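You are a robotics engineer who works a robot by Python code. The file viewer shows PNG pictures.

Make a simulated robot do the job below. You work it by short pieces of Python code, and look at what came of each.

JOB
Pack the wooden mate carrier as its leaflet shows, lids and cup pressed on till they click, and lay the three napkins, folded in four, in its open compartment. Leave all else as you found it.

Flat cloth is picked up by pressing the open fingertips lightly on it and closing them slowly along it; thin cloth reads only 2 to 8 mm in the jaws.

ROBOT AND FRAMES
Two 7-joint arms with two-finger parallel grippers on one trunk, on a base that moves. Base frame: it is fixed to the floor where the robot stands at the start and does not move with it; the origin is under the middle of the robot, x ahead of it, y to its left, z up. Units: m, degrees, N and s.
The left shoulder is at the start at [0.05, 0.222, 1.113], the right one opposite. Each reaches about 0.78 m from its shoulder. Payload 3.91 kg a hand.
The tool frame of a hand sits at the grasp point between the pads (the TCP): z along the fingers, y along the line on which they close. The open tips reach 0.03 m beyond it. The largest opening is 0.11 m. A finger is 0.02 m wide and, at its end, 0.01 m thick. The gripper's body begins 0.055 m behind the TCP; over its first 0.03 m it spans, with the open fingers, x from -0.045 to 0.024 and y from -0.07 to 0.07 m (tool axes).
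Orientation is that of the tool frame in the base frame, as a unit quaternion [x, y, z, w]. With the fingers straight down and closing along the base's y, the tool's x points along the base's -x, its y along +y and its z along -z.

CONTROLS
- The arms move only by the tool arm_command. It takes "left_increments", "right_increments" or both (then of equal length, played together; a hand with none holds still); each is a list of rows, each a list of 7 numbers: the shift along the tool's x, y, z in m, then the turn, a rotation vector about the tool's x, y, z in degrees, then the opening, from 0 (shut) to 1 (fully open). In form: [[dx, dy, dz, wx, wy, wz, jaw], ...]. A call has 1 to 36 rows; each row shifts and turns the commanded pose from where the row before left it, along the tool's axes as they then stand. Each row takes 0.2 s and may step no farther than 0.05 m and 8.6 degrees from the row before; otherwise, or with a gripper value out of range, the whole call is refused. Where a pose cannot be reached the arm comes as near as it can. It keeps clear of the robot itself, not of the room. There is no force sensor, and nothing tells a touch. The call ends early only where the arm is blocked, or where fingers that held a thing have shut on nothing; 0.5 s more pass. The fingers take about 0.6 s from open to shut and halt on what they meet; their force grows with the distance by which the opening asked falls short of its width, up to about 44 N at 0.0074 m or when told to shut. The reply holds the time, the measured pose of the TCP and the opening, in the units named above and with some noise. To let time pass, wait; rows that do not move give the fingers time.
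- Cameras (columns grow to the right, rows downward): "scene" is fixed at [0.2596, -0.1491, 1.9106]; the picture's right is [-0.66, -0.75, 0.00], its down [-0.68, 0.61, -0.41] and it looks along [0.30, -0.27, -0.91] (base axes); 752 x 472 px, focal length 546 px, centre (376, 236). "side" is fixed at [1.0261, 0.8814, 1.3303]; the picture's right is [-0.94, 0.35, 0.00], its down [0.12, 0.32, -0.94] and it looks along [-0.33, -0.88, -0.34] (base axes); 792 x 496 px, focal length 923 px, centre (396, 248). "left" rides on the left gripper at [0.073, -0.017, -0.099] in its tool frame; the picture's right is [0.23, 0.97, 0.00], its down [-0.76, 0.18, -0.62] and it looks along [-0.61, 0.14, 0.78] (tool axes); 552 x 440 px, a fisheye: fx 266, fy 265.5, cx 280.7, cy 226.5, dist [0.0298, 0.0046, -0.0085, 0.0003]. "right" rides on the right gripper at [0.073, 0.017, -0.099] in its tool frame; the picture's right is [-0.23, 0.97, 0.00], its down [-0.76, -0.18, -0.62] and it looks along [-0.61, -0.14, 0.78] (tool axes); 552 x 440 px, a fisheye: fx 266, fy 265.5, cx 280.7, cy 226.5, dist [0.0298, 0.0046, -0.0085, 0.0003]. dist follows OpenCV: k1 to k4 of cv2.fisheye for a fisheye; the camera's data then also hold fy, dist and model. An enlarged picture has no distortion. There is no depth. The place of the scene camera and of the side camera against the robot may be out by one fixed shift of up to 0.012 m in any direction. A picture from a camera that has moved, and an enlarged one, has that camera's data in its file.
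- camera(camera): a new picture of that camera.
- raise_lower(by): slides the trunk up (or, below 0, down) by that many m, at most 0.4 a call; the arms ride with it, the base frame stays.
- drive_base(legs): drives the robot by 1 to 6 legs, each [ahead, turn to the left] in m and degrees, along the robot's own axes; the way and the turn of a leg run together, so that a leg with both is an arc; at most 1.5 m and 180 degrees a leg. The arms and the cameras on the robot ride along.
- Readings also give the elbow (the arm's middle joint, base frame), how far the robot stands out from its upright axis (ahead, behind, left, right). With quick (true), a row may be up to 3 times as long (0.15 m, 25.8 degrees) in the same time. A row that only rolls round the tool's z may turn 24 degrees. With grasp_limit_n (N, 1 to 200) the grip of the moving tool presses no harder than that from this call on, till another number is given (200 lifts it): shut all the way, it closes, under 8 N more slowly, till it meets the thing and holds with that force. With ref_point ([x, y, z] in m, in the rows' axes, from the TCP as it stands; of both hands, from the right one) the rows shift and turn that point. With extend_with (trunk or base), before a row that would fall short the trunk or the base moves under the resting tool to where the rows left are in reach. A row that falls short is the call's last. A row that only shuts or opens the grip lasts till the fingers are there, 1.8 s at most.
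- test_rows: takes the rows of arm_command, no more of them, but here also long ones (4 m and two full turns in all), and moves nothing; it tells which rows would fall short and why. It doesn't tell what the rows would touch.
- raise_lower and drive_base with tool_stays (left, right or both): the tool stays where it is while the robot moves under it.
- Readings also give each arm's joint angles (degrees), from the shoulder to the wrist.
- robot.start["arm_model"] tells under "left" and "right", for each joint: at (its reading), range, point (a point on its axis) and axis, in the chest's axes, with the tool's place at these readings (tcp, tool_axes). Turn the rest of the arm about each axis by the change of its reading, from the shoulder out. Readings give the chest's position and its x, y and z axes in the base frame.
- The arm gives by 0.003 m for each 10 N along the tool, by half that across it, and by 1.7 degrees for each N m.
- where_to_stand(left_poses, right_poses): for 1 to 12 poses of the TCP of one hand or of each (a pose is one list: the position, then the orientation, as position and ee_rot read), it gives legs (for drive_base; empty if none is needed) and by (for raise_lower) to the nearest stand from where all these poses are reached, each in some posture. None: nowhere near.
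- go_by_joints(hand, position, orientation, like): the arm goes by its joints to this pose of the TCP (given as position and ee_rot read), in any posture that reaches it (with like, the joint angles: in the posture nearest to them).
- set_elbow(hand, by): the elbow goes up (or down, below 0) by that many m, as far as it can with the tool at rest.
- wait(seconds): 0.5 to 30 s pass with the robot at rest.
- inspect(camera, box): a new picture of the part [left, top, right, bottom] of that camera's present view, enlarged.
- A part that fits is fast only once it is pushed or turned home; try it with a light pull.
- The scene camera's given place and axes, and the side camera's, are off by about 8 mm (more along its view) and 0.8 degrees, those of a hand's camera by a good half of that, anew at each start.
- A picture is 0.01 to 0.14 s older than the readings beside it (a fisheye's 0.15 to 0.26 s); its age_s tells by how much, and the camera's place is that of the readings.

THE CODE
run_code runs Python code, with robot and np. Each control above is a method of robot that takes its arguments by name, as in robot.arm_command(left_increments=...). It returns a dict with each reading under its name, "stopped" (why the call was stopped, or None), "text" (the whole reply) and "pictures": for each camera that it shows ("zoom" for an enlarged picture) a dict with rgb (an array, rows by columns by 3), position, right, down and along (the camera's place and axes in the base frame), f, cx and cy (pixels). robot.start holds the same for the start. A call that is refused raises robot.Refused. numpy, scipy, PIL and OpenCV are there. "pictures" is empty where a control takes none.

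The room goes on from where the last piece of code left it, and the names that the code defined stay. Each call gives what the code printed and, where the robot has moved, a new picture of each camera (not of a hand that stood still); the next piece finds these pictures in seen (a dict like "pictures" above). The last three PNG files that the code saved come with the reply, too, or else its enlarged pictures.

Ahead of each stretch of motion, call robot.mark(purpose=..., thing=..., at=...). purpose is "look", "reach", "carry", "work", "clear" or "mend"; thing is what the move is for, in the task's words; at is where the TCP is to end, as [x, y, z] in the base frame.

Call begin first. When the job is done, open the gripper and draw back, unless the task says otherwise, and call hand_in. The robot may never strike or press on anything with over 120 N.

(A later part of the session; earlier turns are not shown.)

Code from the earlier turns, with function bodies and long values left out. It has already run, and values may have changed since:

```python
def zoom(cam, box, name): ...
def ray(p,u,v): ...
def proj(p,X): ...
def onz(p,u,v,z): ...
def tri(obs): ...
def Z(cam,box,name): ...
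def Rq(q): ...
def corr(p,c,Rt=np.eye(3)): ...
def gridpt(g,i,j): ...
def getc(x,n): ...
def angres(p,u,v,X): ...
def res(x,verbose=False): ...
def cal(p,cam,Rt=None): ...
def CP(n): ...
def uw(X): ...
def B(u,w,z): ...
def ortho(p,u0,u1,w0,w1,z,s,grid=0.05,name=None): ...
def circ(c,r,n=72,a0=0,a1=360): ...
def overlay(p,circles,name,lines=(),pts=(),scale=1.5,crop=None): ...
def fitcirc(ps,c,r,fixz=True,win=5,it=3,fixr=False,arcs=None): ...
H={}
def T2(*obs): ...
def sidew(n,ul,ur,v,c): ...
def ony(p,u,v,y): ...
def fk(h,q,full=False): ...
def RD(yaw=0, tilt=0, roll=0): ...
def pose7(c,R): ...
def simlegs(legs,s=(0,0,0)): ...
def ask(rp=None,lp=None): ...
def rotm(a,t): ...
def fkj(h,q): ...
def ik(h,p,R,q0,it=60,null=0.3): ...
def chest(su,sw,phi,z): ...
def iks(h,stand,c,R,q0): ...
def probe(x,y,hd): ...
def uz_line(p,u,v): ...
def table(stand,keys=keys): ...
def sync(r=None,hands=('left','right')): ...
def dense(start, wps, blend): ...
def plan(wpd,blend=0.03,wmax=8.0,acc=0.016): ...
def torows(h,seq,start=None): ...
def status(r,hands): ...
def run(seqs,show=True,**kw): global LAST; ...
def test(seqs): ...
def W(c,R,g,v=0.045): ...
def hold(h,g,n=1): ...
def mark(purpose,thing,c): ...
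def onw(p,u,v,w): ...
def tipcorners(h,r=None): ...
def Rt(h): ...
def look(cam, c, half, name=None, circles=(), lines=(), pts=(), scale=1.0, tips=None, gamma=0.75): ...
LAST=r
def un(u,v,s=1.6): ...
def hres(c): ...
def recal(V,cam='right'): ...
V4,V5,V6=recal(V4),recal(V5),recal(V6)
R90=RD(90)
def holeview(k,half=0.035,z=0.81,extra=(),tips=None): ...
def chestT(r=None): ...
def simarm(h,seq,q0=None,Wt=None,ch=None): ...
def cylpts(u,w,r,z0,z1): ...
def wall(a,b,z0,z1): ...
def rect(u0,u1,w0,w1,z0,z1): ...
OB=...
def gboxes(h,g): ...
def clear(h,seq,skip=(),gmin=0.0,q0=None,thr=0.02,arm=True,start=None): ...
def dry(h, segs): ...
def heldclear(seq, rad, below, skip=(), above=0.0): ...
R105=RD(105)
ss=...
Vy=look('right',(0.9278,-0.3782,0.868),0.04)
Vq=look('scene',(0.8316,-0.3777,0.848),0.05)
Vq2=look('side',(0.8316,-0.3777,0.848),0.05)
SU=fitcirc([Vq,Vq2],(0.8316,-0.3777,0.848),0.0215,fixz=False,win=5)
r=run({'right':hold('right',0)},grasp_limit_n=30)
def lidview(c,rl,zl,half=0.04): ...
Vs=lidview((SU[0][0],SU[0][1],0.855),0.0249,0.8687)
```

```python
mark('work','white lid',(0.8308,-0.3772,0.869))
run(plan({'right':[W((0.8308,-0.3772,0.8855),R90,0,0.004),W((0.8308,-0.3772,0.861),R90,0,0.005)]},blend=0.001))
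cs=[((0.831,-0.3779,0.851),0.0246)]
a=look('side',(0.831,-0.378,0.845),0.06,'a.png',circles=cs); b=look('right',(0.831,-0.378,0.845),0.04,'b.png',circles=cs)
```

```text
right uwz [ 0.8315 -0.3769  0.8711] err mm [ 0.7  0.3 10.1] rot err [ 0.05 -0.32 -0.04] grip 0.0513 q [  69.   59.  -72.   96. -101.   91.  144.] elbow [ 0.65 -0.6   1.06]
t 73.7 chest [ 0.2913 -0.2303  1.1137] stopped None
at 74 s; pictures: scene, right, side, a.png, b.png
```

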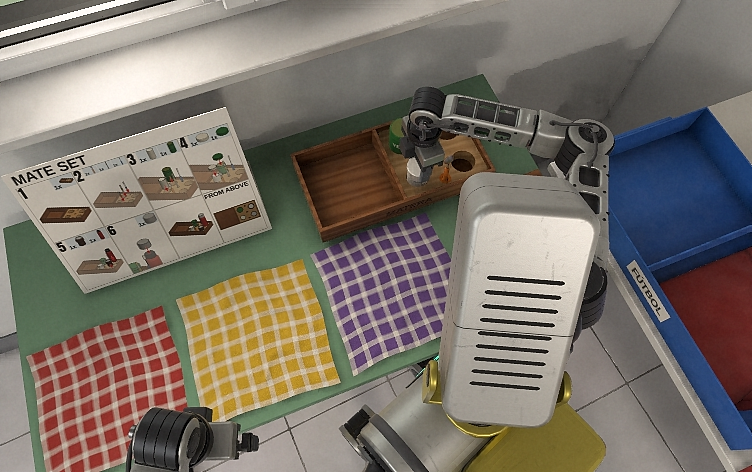

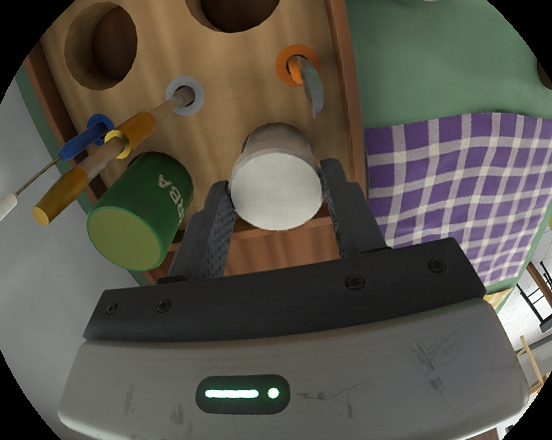

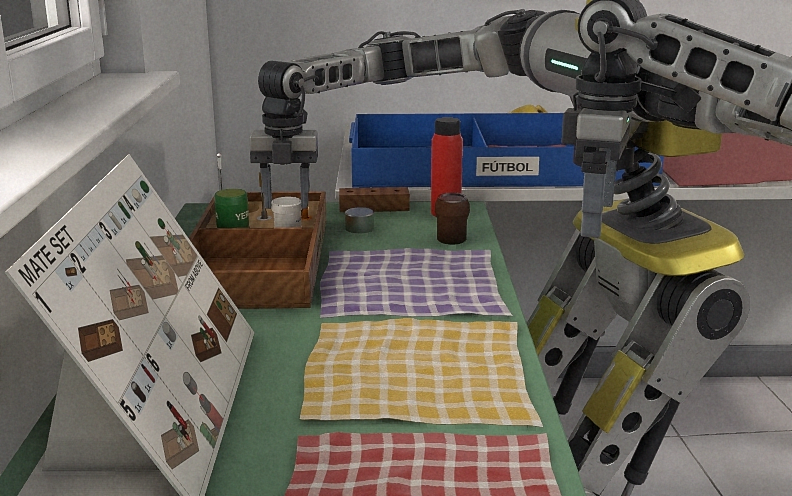

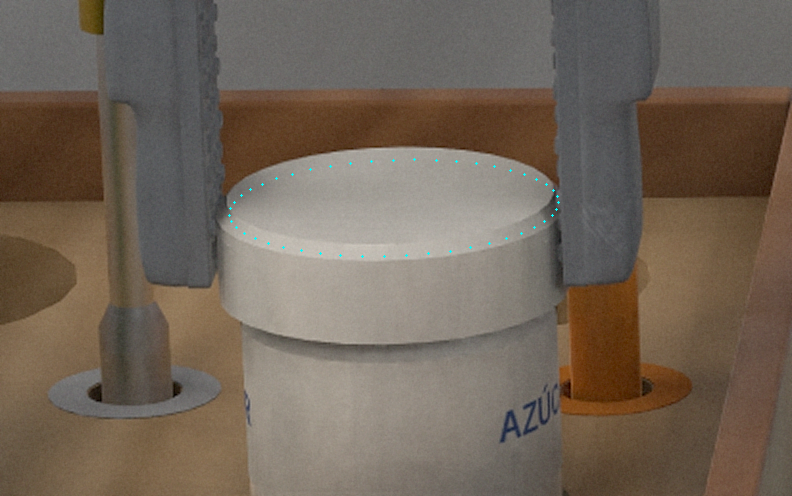

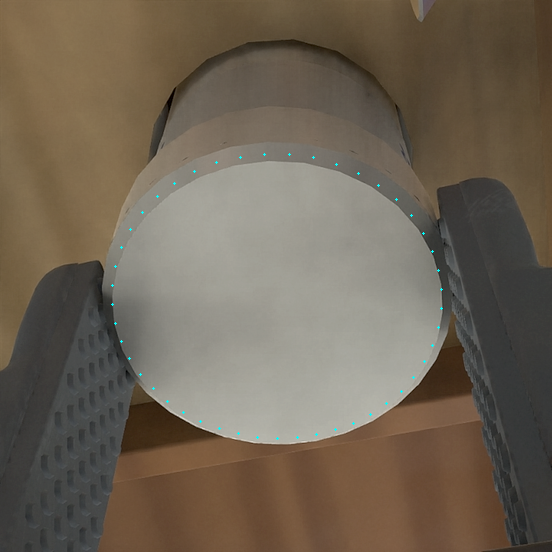

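```python
run(plan({'right':[W((0.8308,-0.3772,0.854),R90,0,0.004)]}))
a=look('side',(0.831,-0.378,0.845),0.06,'a.png',circles=cs)
print(fitcirc([a],(0.8312,-0.3779,0.852),0.0246,fixz=False,fixr=True,win=8))
```

```text
right uwz [ 0.8316 -0.3767  0.8656] err mm [ 0.8  0.5 11.6] rot err [ 0.03 -0.16 -0.13] grip 0.0513 q [  68.   59.  -72.   95. -101.   90.  144.] elbow [ 0.65 -0.6   1.06]
t 74.4 chest [ 0.2912 -0.2303  1.1135] stopped None
(array([ 0.8321, -0.3832,  0.8504]), 0.0246, 0.3485132539971072)
at 74 s; pictures: scene, right, side, a.png
```

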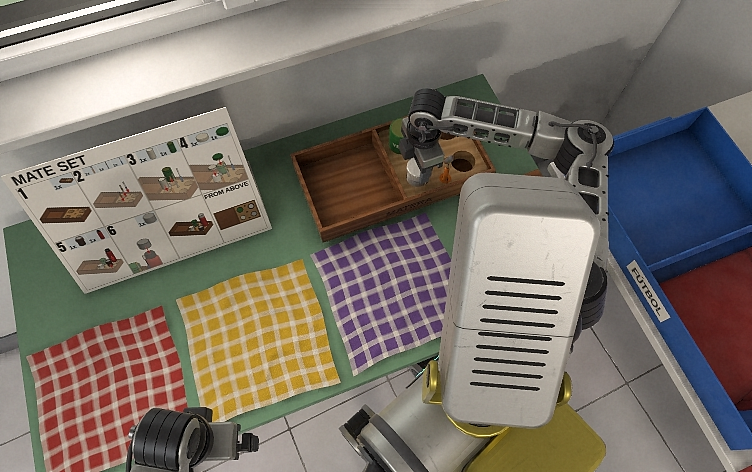

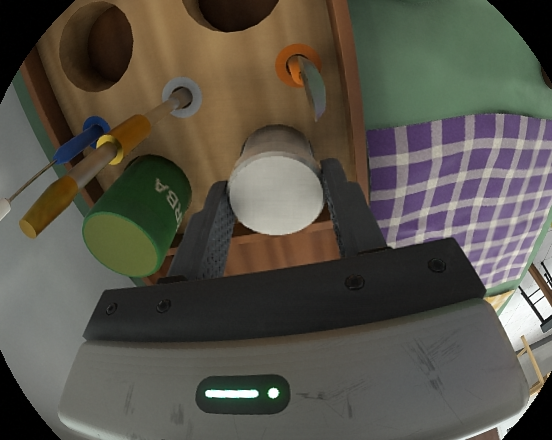

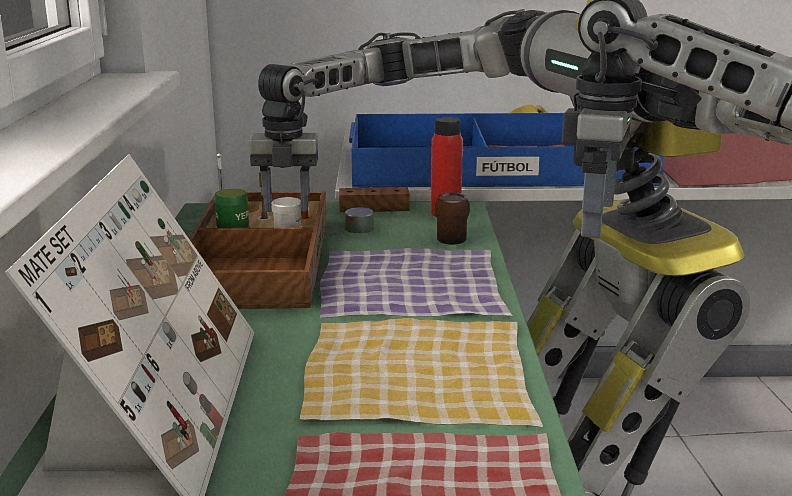

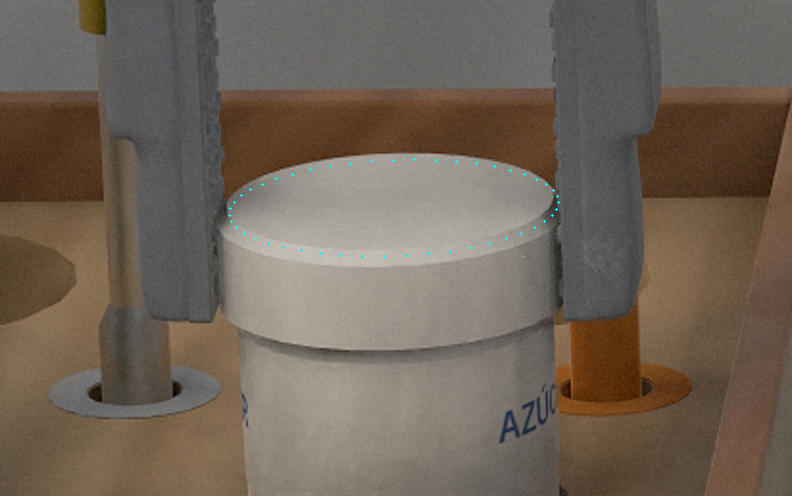

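```python
mark('work','white lid',(0.8308,-0.3772,0.872))
run(plan({'right':[W((0.8308,-0.3772,0.872),R90,0,0.006)]}))
a2=look('side',(0.831,-0.378,0.845),0.06,'a.png',circles=cs)
```

```text
right uwz [ 0.8316 -0.3772  0.8713] err mm [ 0.8 -0.  -0.7] rot err [-0.09  0.07  0.12] grip 0.0512 q [  69.   59.  -72.   96. -100.   91.  144.] elbow [ 0.65 -0.6   1.06]
t 75.7 chest [ 0.2932 -0.2306  1.1133] stopped None
at 76 s; pictures: scene, right, side, a.png
```

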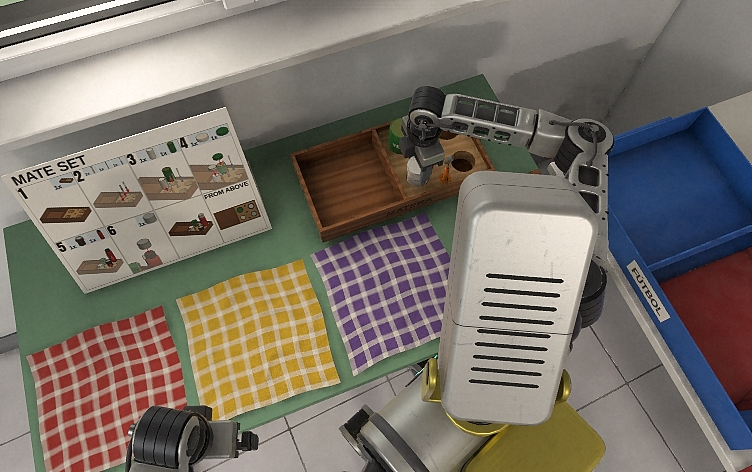

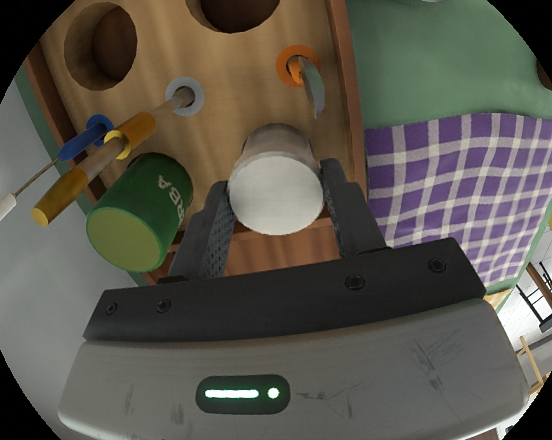

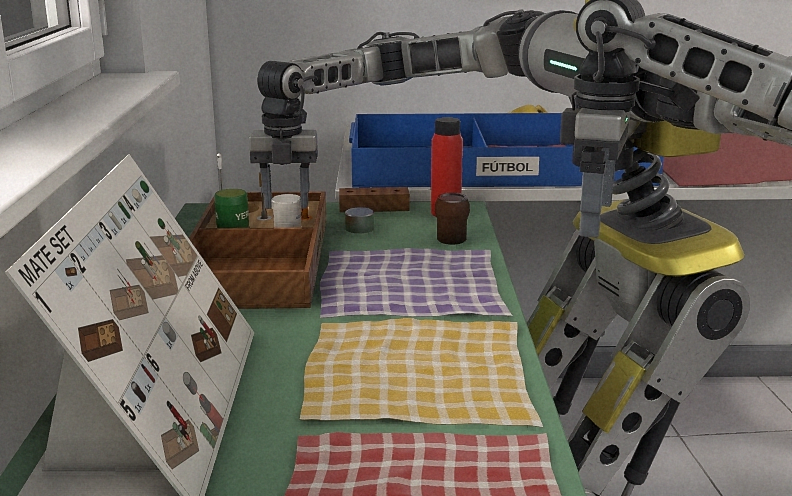

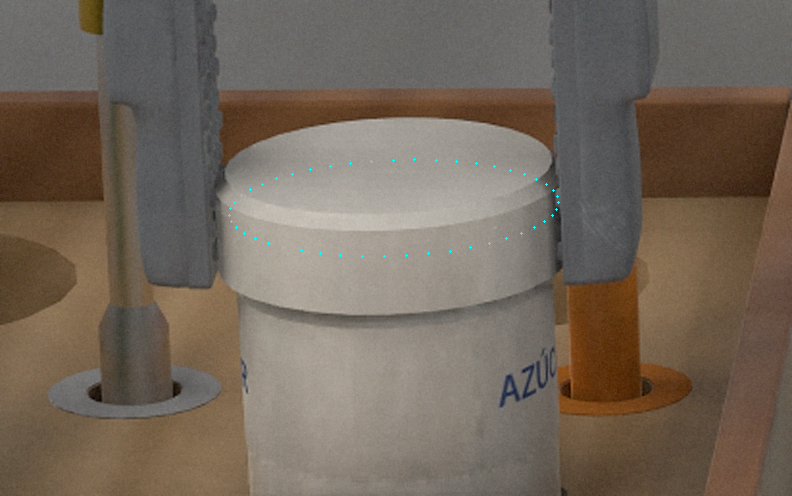

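```python
mark('work','white lid',(0.8306,-0.3772,0.865))
run(plan({'right':[W((0.8306,-0.3772,0.8495),R90,0,0.006)]}),grasp_limit_n=200)
a3=look('side',(0.831,-0.378,0.845),0.06,'a.png',circles=cs)
```

```text
right uwz [ 0.8313 -0.3772  0.8652] err mm [ 0.7 -0.  15.7] rot err [ 0.05 -0.32 -0.13] grip 0.051 q [  68.   59.  -72.   95. -101.   90.  144.] elbow [ 0.65 -0.6   1.06]
t 76.7 chest [ 0.2904 -0.2303  1.1138] stopped None
at 77 s; pictures: scene, right, side, a.png
```

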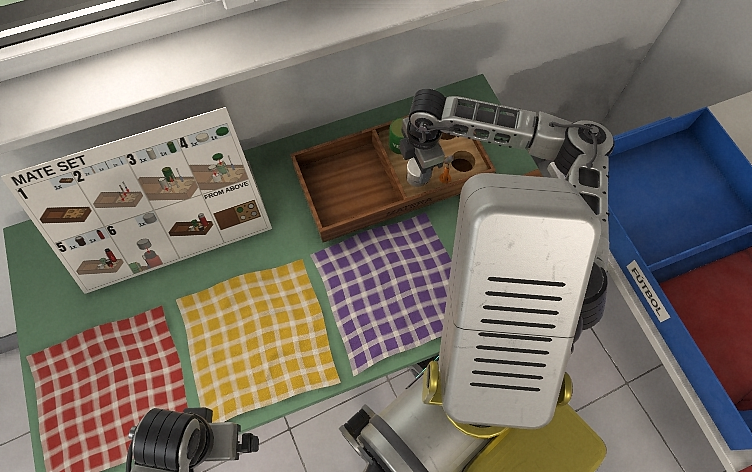

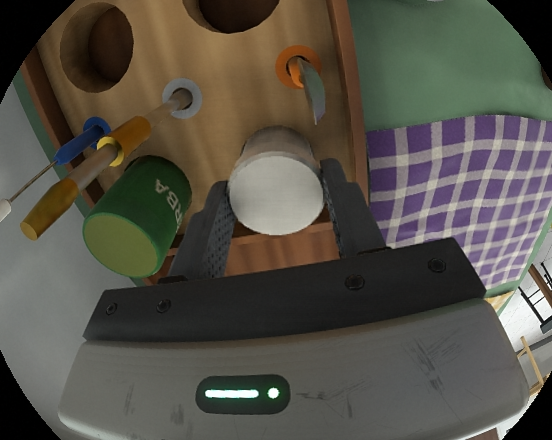

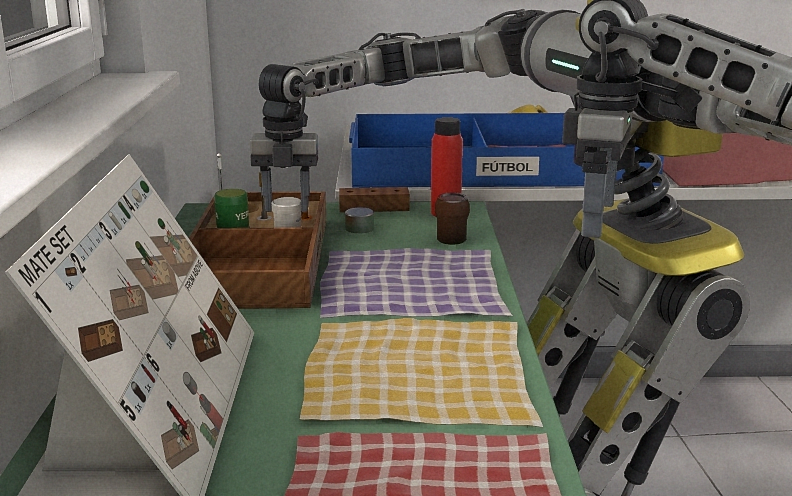

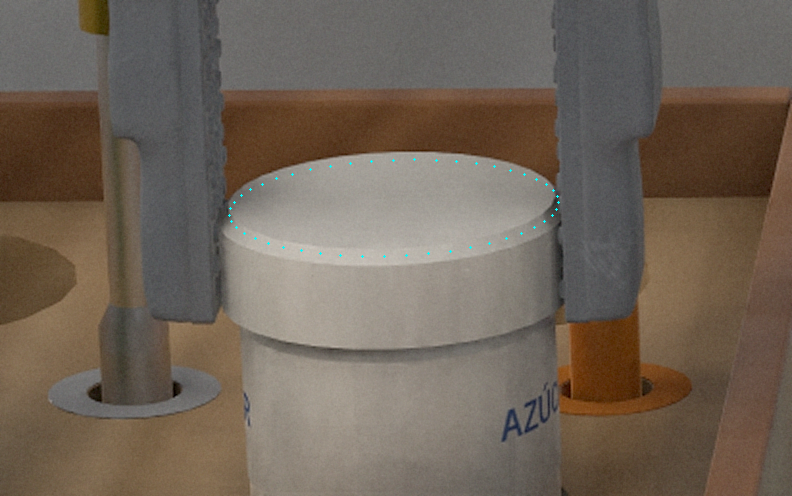

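```python
mark('clear','white lid',(0.8306,-0.3772,0.99))
s=plan({'right':[W((0.8306,-0.3772,0.8652),R90,0,0.01)]})
run({'right':s['right']+[(s['right'][-1][0],R90,0.072/0.11)]*2},show=False)
OB.pop('wlid'); OB['sugar']=cylpts(0.8314,-0.3779,0.0265,0.8,0.852)
ss=dry('right',[('to glid',[W((0.8306,-0.3772,0.995),R90,0.074,0.04),W((0.91,-0.56,0.995),R90,0.082),W((0.9273,-0.6081,0.93),R90,0.082),W((0.9273,-0.6081,0.7937),R90,0.082,0.03)],0.035,(),0),
('carry',[W((0.9273,-0.6081,0.90),R90,0,0.04),W((0.925,-0.54,0.998),R90,0,0.04),W((0.9265,-0.377,0.998),R90,0,0.04),W((0.9265,-0.377,0.907),R90,0,0.025)],0.035,('glid',),0.062)])
t=test({'right':ss[0]['right']+ss[1]['right']})
heldclear(ss[1]['right'],0.031,0.033,('glid','yerba'))
Vq=look('scene',(0.9278,-0.3782,0.868),0.05,'a.png',circles=[((0.927,-0.3777,0.868),0.0252)]); Vq2=look('side',(0.9278,-0.3782,0.868),0.05,'b.png',circles=[((0.927,-0.3777,0.868),0.0252)])
```

```text
to glid 16
  clear: {'glid': (0.0093, 'tip', 15), 'sugar': (0.0087, 'tip', 0), 'yerba': (0.0182, 'fin', 0), 'carrier': (0.0191, 'tip', 0)}
  arm: {} elbow z min 1.04 end [ 0.65 -0.6   1.04] q [ 64.  59. -70.  43. -97.  78.  92.] margins [86. 81. 76. 41. 63.  7. 27.] maxerr 0.0000
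carry 15
  clear: {'yerba': (0.0092, 'tip', 14)}
  arm: {} elbow z min 1.05 end [ 0.69 -0.54  1.07] q [  77.   46.  -70.   66. -103.   96.  128.] margins [83. 68. 77. 43. 61.  8. 44.] maxerr 0.0000
31 rows: every row is in reach
  held: {}
at 78 s; pictures: scene, right, side, a.png, b.png
```

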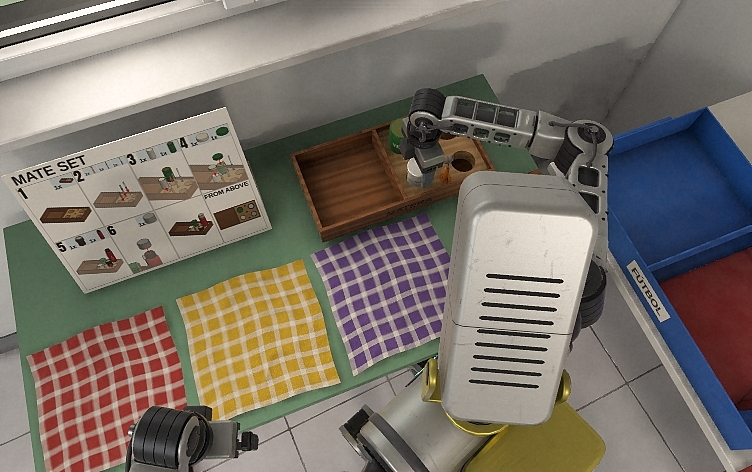

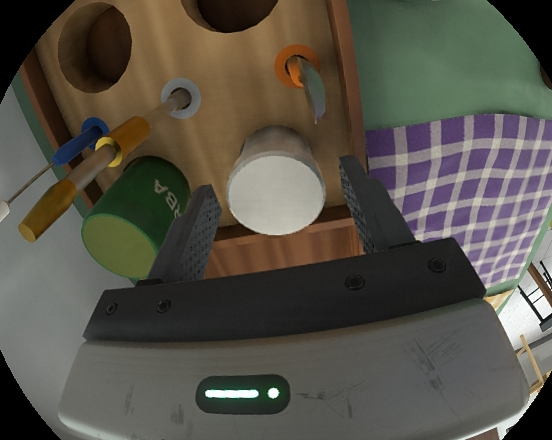

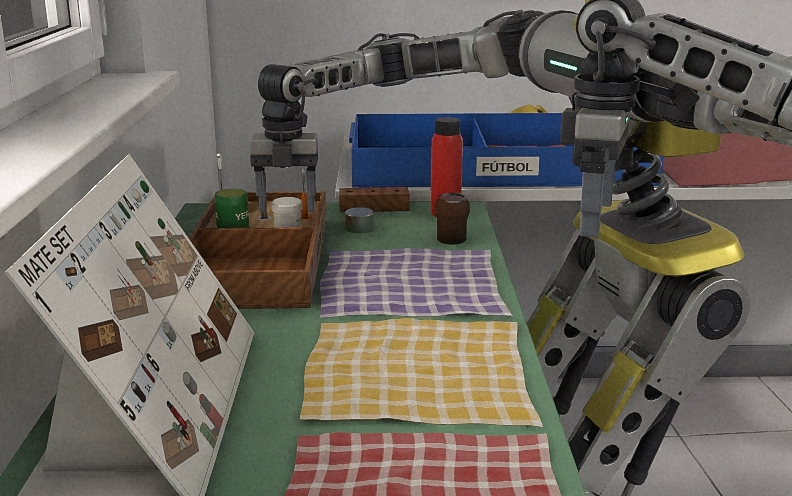

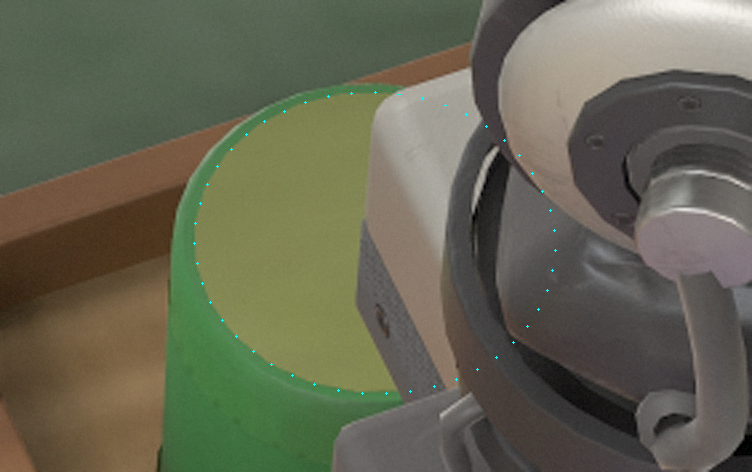

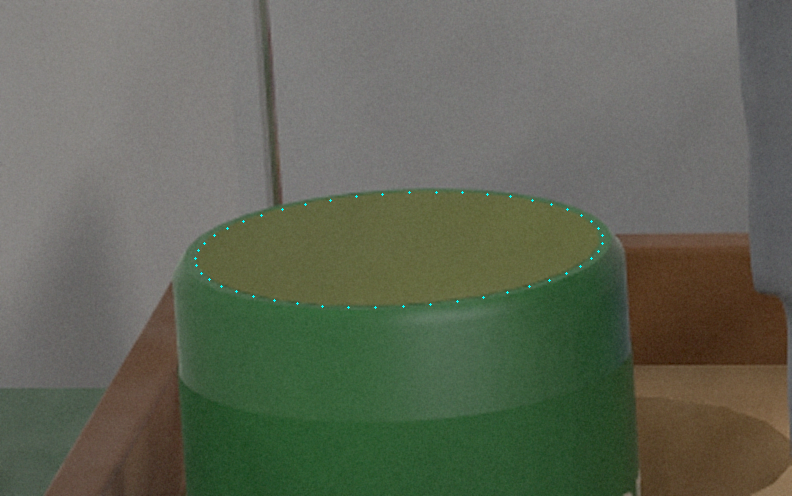

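```python
mark('reach','green lid',(0.9273,-0.6081,0.7937))
run(ss[0])
r=run({'right':hold('right',0)},grasp_limit_n=200)
assert 0.056<r['right_grip_width']<0.065
mark('carry','green lid',(0.9265,-0.377,0.907))
run(ss[1])
Vs=lidview((0.927,-0.3777,0.875),0.0289,0.889,half=0.045)
print('lid scene+side',fitcirc([Vs[0],Vs[1]],(0.927,-0.3777,0.889),0.0289,fixz=False,win=6,arcs=[(75,200),(0,357)]))
print('lid hand',fitcirc([Vs[2]],(0.9265,-0.378,0.889),0.0289,win=8))
```

```text
right uwz [ 0.9273 -0.6082  0.7929] err mm [ 0.  -0.1 -0.8] rot err [-0.19  0.13  0.12] grip 0.0819 q [ 63.  58. -69.  43. -98.  79.  92.] elbow [ 0.64 -0.6   1.04]
t 81.4 chest [ 0.293  -0.2304  1.1131] stopped None
right uwz [ 0.9273 -0.6082  0.7936] err mm [ 0.  -0.1 -0.1] rot err [-0.19  0.13  0.12] grip 0.0601 q [ 64.  59. -69.  43. -98.  79.  92.] elbow [ 0.64 -0.6   1.04]
t 82.4 chest [ 0.293  -0.2304  1.1131] stopped None
right uwz [ 0.9267 -0.3767  0.9065] err mm [ 0.2  0.3 -0.5] rot err [-0.32 -0.05  0.12] grip 0.0 q [  77.   46.  -70.   66. -103.   96.  128.] elbow [ 0.69 -0.54  1.07]
t 85.8 chest [ 0.2931 -0.2304  1.1129] stopped None
lid scene+side (array([ 0.9278, -0.3782,  0.8889]), np.float64(0.029902511720491264), 0.9223570478310473)
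lid hand (array([ 0.9264, -0.3783,  0.889 ]), np.float64(0.028958256076716017), 2.0479835438613447)
at 86 s; pictures: scene, right, side, a.png, b.png, c.png
```

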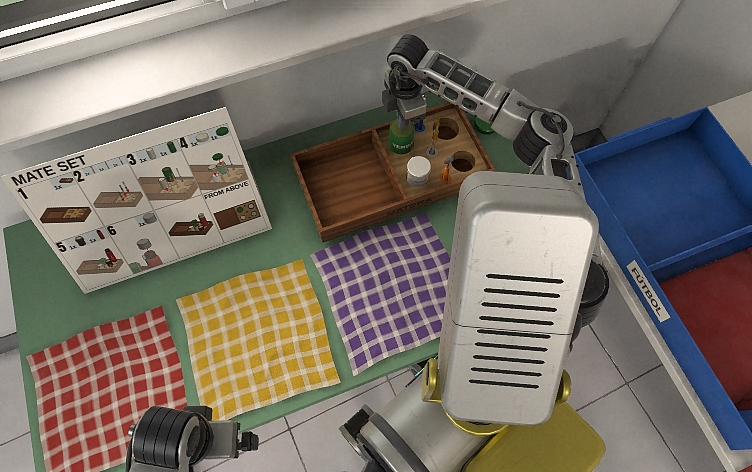

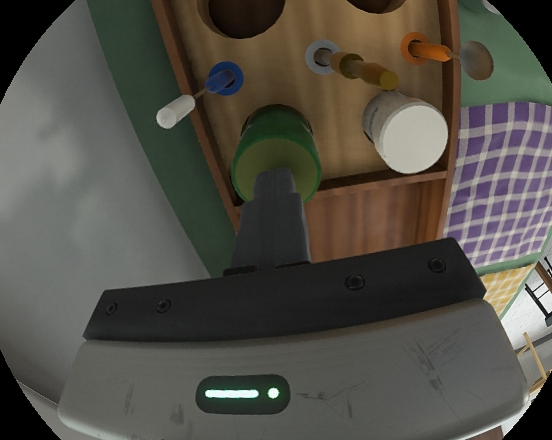

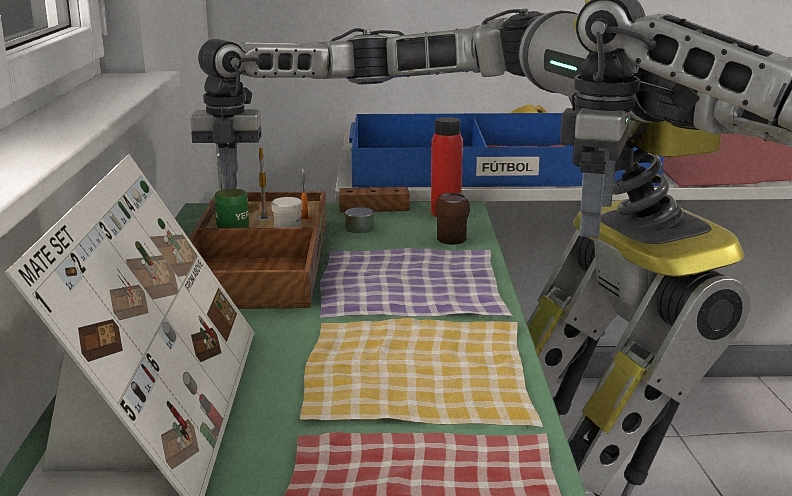

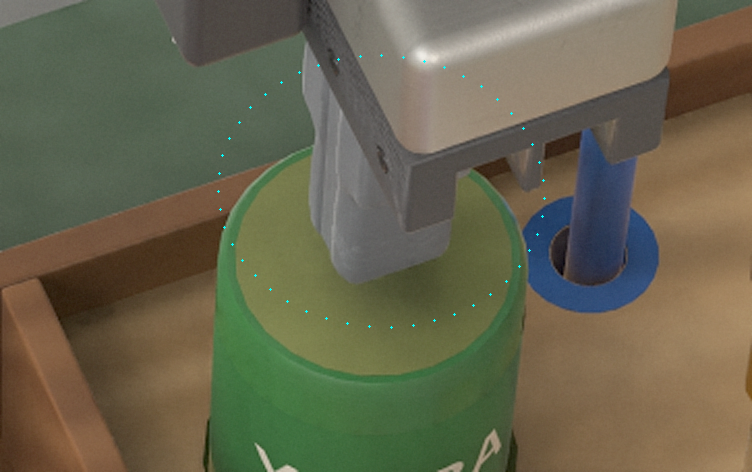

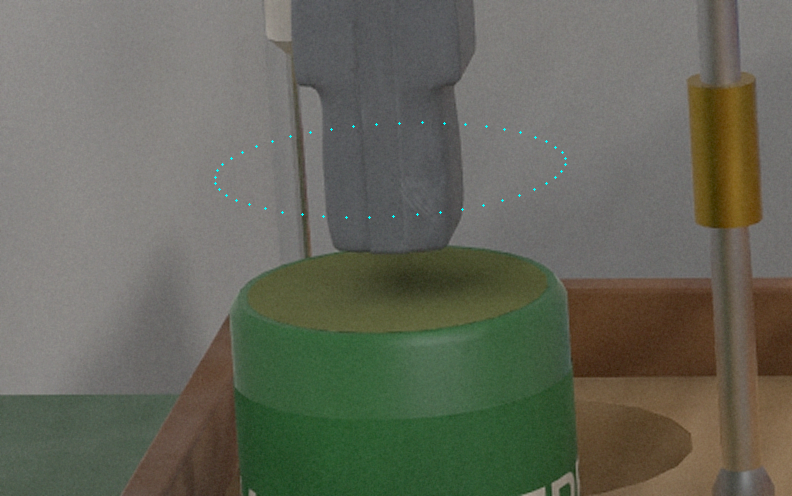

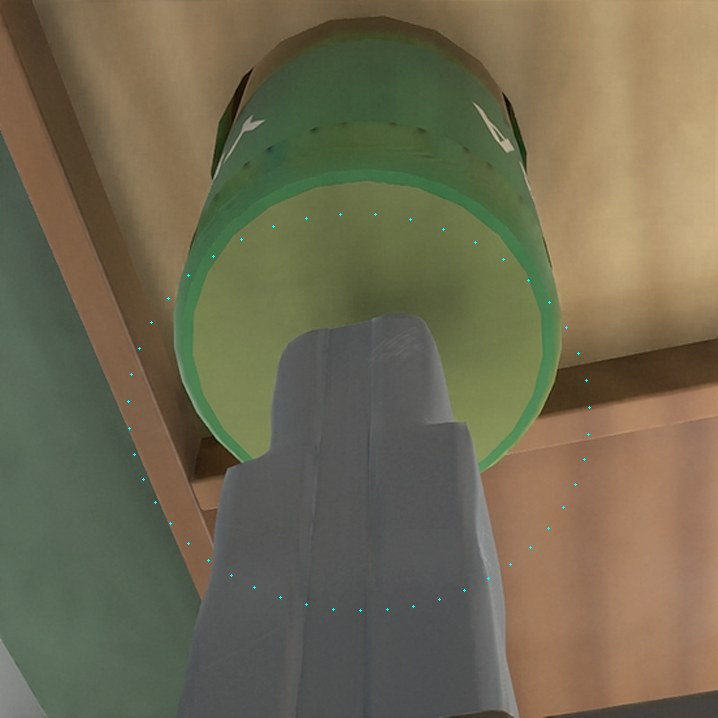

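```python
print(LAST['text'])
cs=[((0.9283,-0.6081,0.7757),0.0289)]
a=look('scene',(0.928,-0.608,0.77),0.1,'a.png',circles=cs)
b=look('side',(0.928,-0.608,0.80),0.15,'b.png',circles=cs)
c=robot.camera(camera='right')['pictures']['right']; print(proj(cal(c,'right',Rt('right')),B(0.928,-0.608,0.77)))
overlay(V5,cs+[((0.9283,-0.6081,0.7735),0.031),((0.9283,-0.6081,0.761),0.031)],'c.png',scale=1.8)
```

```text
time_s: 85.8
left_position: [0.4474, 0.0063, 1.0205]
left_ee_rot: [0.335, 0.942, 0.002, 0.001]
left_grip_width: 0.11
left_joint angles: [93.0, 91.2, -67.1, 139.1, 109.8, -106.7, 11.3]
left_elbow: [0.258, 0.205, 1.121]
right_position: [0.7478, -0.6644, 0.9065]
right_ee_rot: [-0.578, 0.816, -0.002, -0.002]
right_grip_width: 0.0
right_joint angles: [77.3, 45.6, -70.3, 65.8, -102.7, 96.1, 127.7]
right_elbow: [0.469, -0.735, 1.071]
right joints allow a turn about the tool's z of: [40.0, -300.0]
trunk travel left (down, up): [-0.355, 0.127]
robot x, y, heading: [0.1984, -0.314, 0.3]
stands out: [0.61, 0.29, 0.58, 0.49]
chest position: [0.1994, -0.315, 1.1129]
chest axes: [[1.0, 0.0055, -0.0001], [-0.0055, 1.0, 0.0], [0.0001, 0.0, 1.0]]
[ 212.4959 -104.686 ]
at 86 s; pictures: a.png, b.png, c.png
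```

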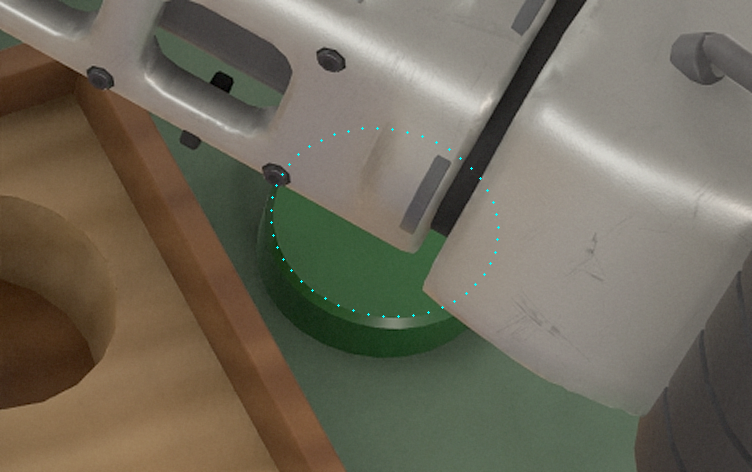

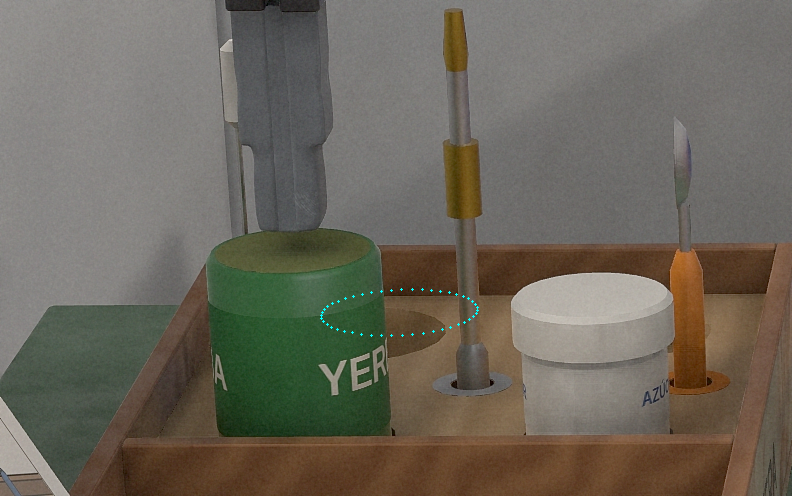

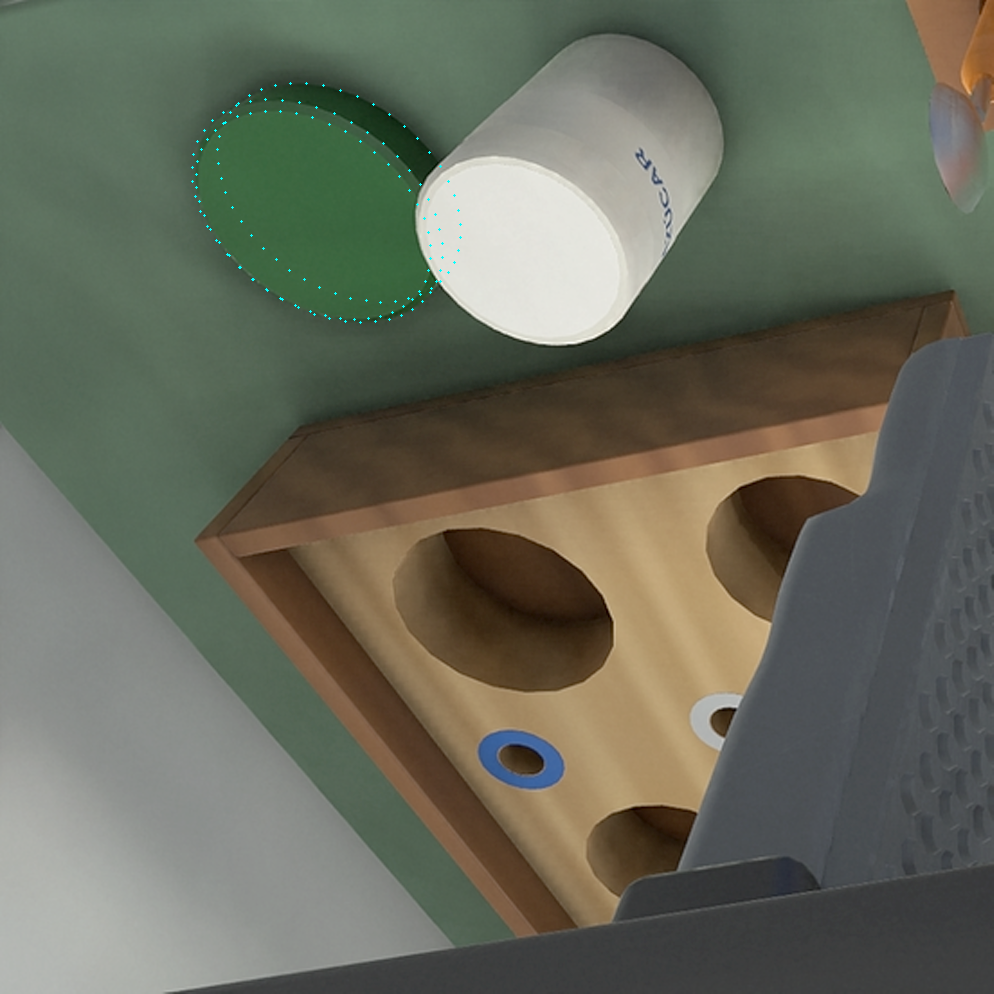

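```python
mark('mend','green lid',(0.9273,-0.6081,0.7937))
s=plan({'right':[W((0.9265,-0.377,0.995),R90,0.02,0.04),W((0.925,-0.55,0.995),R90,0.082),W((0.9273,-0.6081,0.93),R90,0.082),W((0.9273,-0.6081,0.7937),R90,0.082,0.03)]},blend=0.035)
clear('right',s['right']); run(s)
r=run({'right':hold('right',0)},grasp_limit_n=200)
assert 0.056<r['right_grip_width']<0.065
mark('carry','green lid',(0.9265,-0.377,0.907))
s=plan({'right':[W((0.9273,-0.6081,0.90),R90,0,0.04),W((0.925,-0.54,0.998),R90,0,0.04),W((0.9265,-0.377,0.998),R90,0,0.04),W((0.9265,-0.377,0.907),R90,0,0.025)]},blend=0.035)
assert max(x[2] for x in s['right'])==0
run(s)
Vs=lidview((0.927,-0.3777,0.875),0.0289,0.889,half=0.045)
print('lid scene+side',fitcirc([Vs[0],Vs[1]],(0.927,-0.3777,0.889),0.0289,fixz=False,win=6,arcs=[(75,200),(0,357)]))
print('lid hand',fitcirc([Vs[2]],(0.9265,-0.378,0.889),0.0289,win=8))
```

```text
clear: {'glid': (0.0093, 'tip', 14), 'yerba': (0.0126, 'tip', 0)}
  arm: {} elbow z min 1.04 end [ 0.65 -0.6   1.04] q [ 64.  59. -71.  43. -97.  78.  92.] margins [84. 68. 76. 41. 62.  9. 44.] maxerr 0.0000
right uwz [ 0.9275 -0.6078  0.7935] err mm [ 0.2  0.3 -0.2] rot err [-0.07 -0.09  0.22] grip 0.0824 q [ 63.  59. -69.  43. -98.  78.  92.] elbow [ 0.64 -0.6   1.04]
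t 89.2 chest [ 0.2931 -0.2304  1.1129] stopped None
right uwz [ 0.9271 -0.6084  0.7934] err mm [-0.2 -0.3 -0.3] rot err [-0.07 -0.09  0.22] grip 0.0601 q [ 63.  59. -69.  43. -98.  78.  92.] elbow [ 0.64 -0.6   1.04]
t 90.1 chest [ 0.293  -0.2304  1.1129] stopped None
right uwz [ 0.9274 -0.3777  0.907 ] err mm [ 0.9 -0.7  0. ] rot err [ 0.03 -0.16  0.22] grip 0.0601 q [  78.   46.  -71.   66. -102.   96.  128.] elbow [ 0.69 -0.54  1.07]
t 93.5 chest [ 0.2931 -0.2305  1.1131] stopped None
lid scene+side (array([ 0.9273, -0.3774,  0.8889]), np.float64(0.028970041046168144), 0.26136234173154865)
lid hand (array([ 0.9266, -0.3776,  0.889 ]), np.float64(0.02881015562332728), 0.4201357291251801)
at 94 s; pictures: scene, right, side, a.png, b.png, c.png
```

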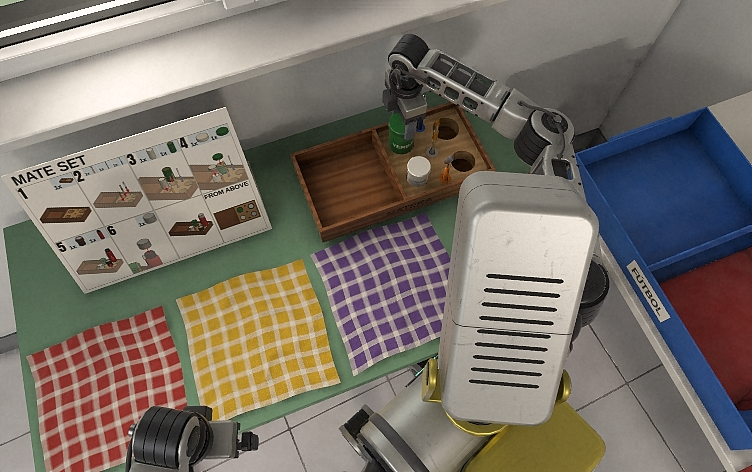

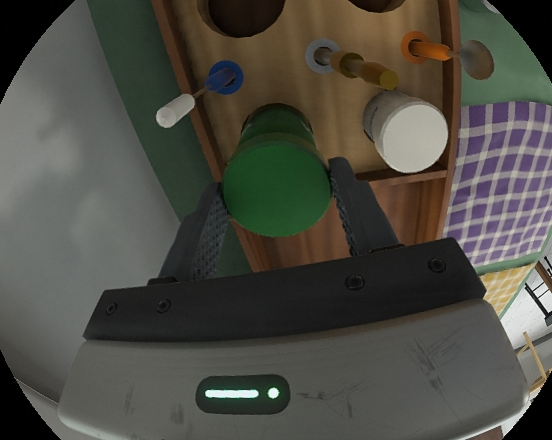

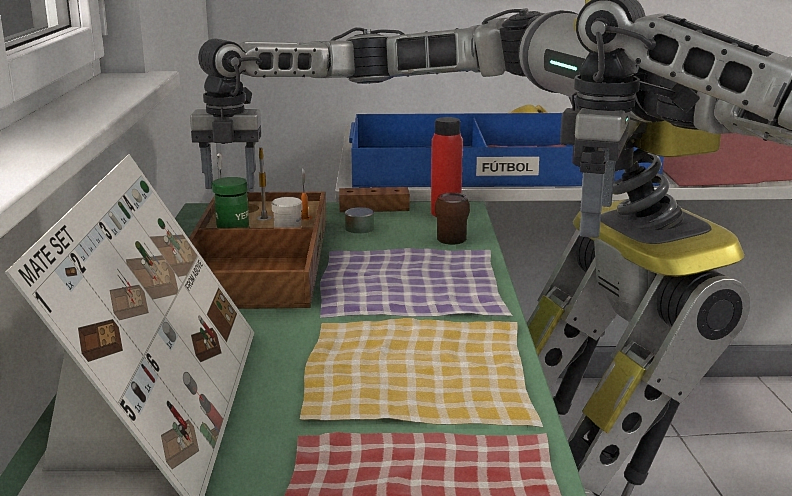

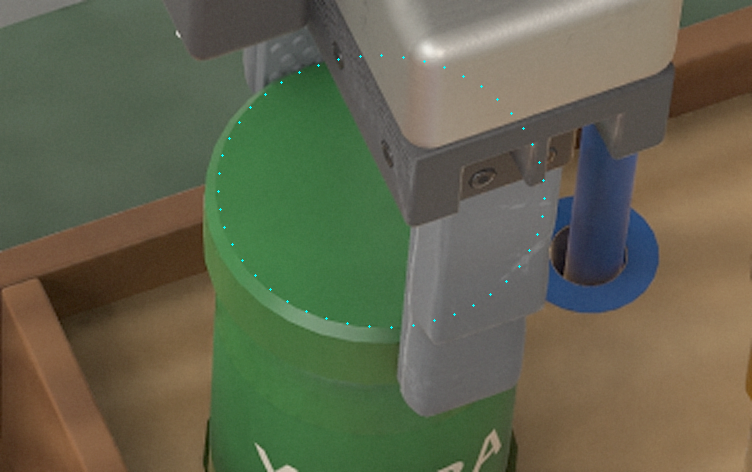

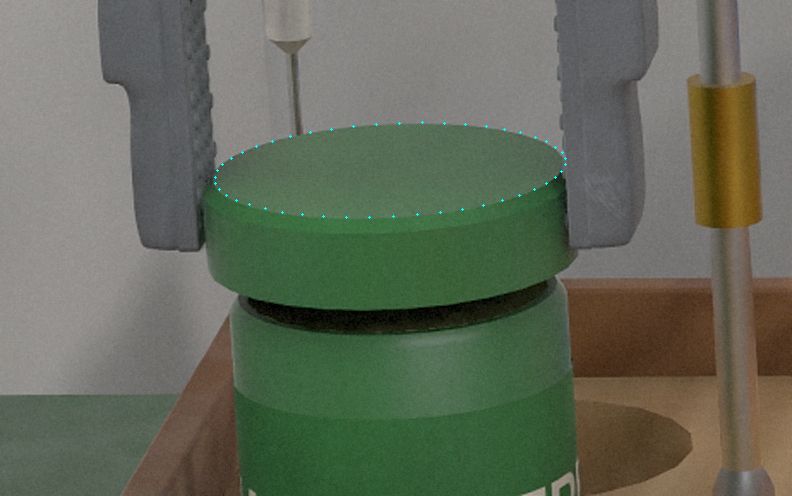

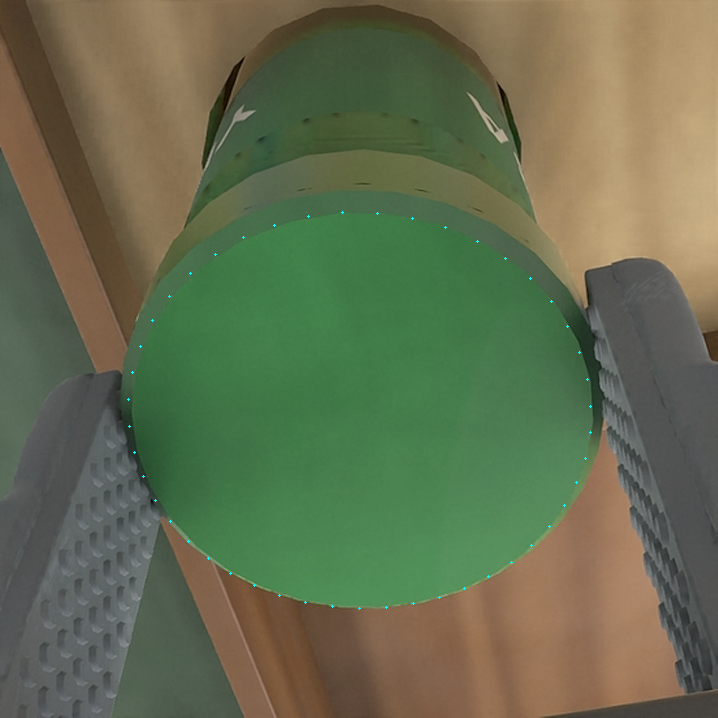

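```python
mark('work','green lid',(0.926,-0.3772,0.89))
run(plan({'right':[W((0.9259,-0.3772,0.9035),R90,0,0.005),W((0.9259,-0.3772,0.874),R90,0,0.005)]},blend=0.001))
cs=[((0.927,-0.3777,0.872),0.0289)]
a=look('side',(0.927,-0.378,0.855),0.07,'a.png',circles=cs)
zs=LAST['right_position'][2]
run(plan({'right':[W((0.9259,-0.3772,zs+0.0065),R90,0,0.007)]}))
a=look('side',(0.927,-0.378,0.855),0.07,'b.png',circles=cs)
```

```text
right uwz [ 0.9269 -0.3771  0.8898] err mm [ 1.   0.1 15.8] rot err [ 0.3  -0.77 -0.2 ] grip 0.0602 q [  76.   46.  -71.   65. -103.   93.  128.] elbow [ 0.69 -0.54  1.06]
t 95.3 chest [ 0.2906 -0.2303  1.1134] stopped None
right uwz [ 0.9265 -0.3773  0.896 ] err mm [ 0.6 -0.1 -0.3] rot err [-0.07 -0.09 -0.04] grip 0.0601 q [  76.   46.  -71.   66. -102.   94.  128.] elbow [ 0.69 -0.54  1.07]
t 96.7 chest [ 0.2931 -0.2305  1.1131] stopped None
at 97 s; pictures: scene, right, side, a.png, b.png
```

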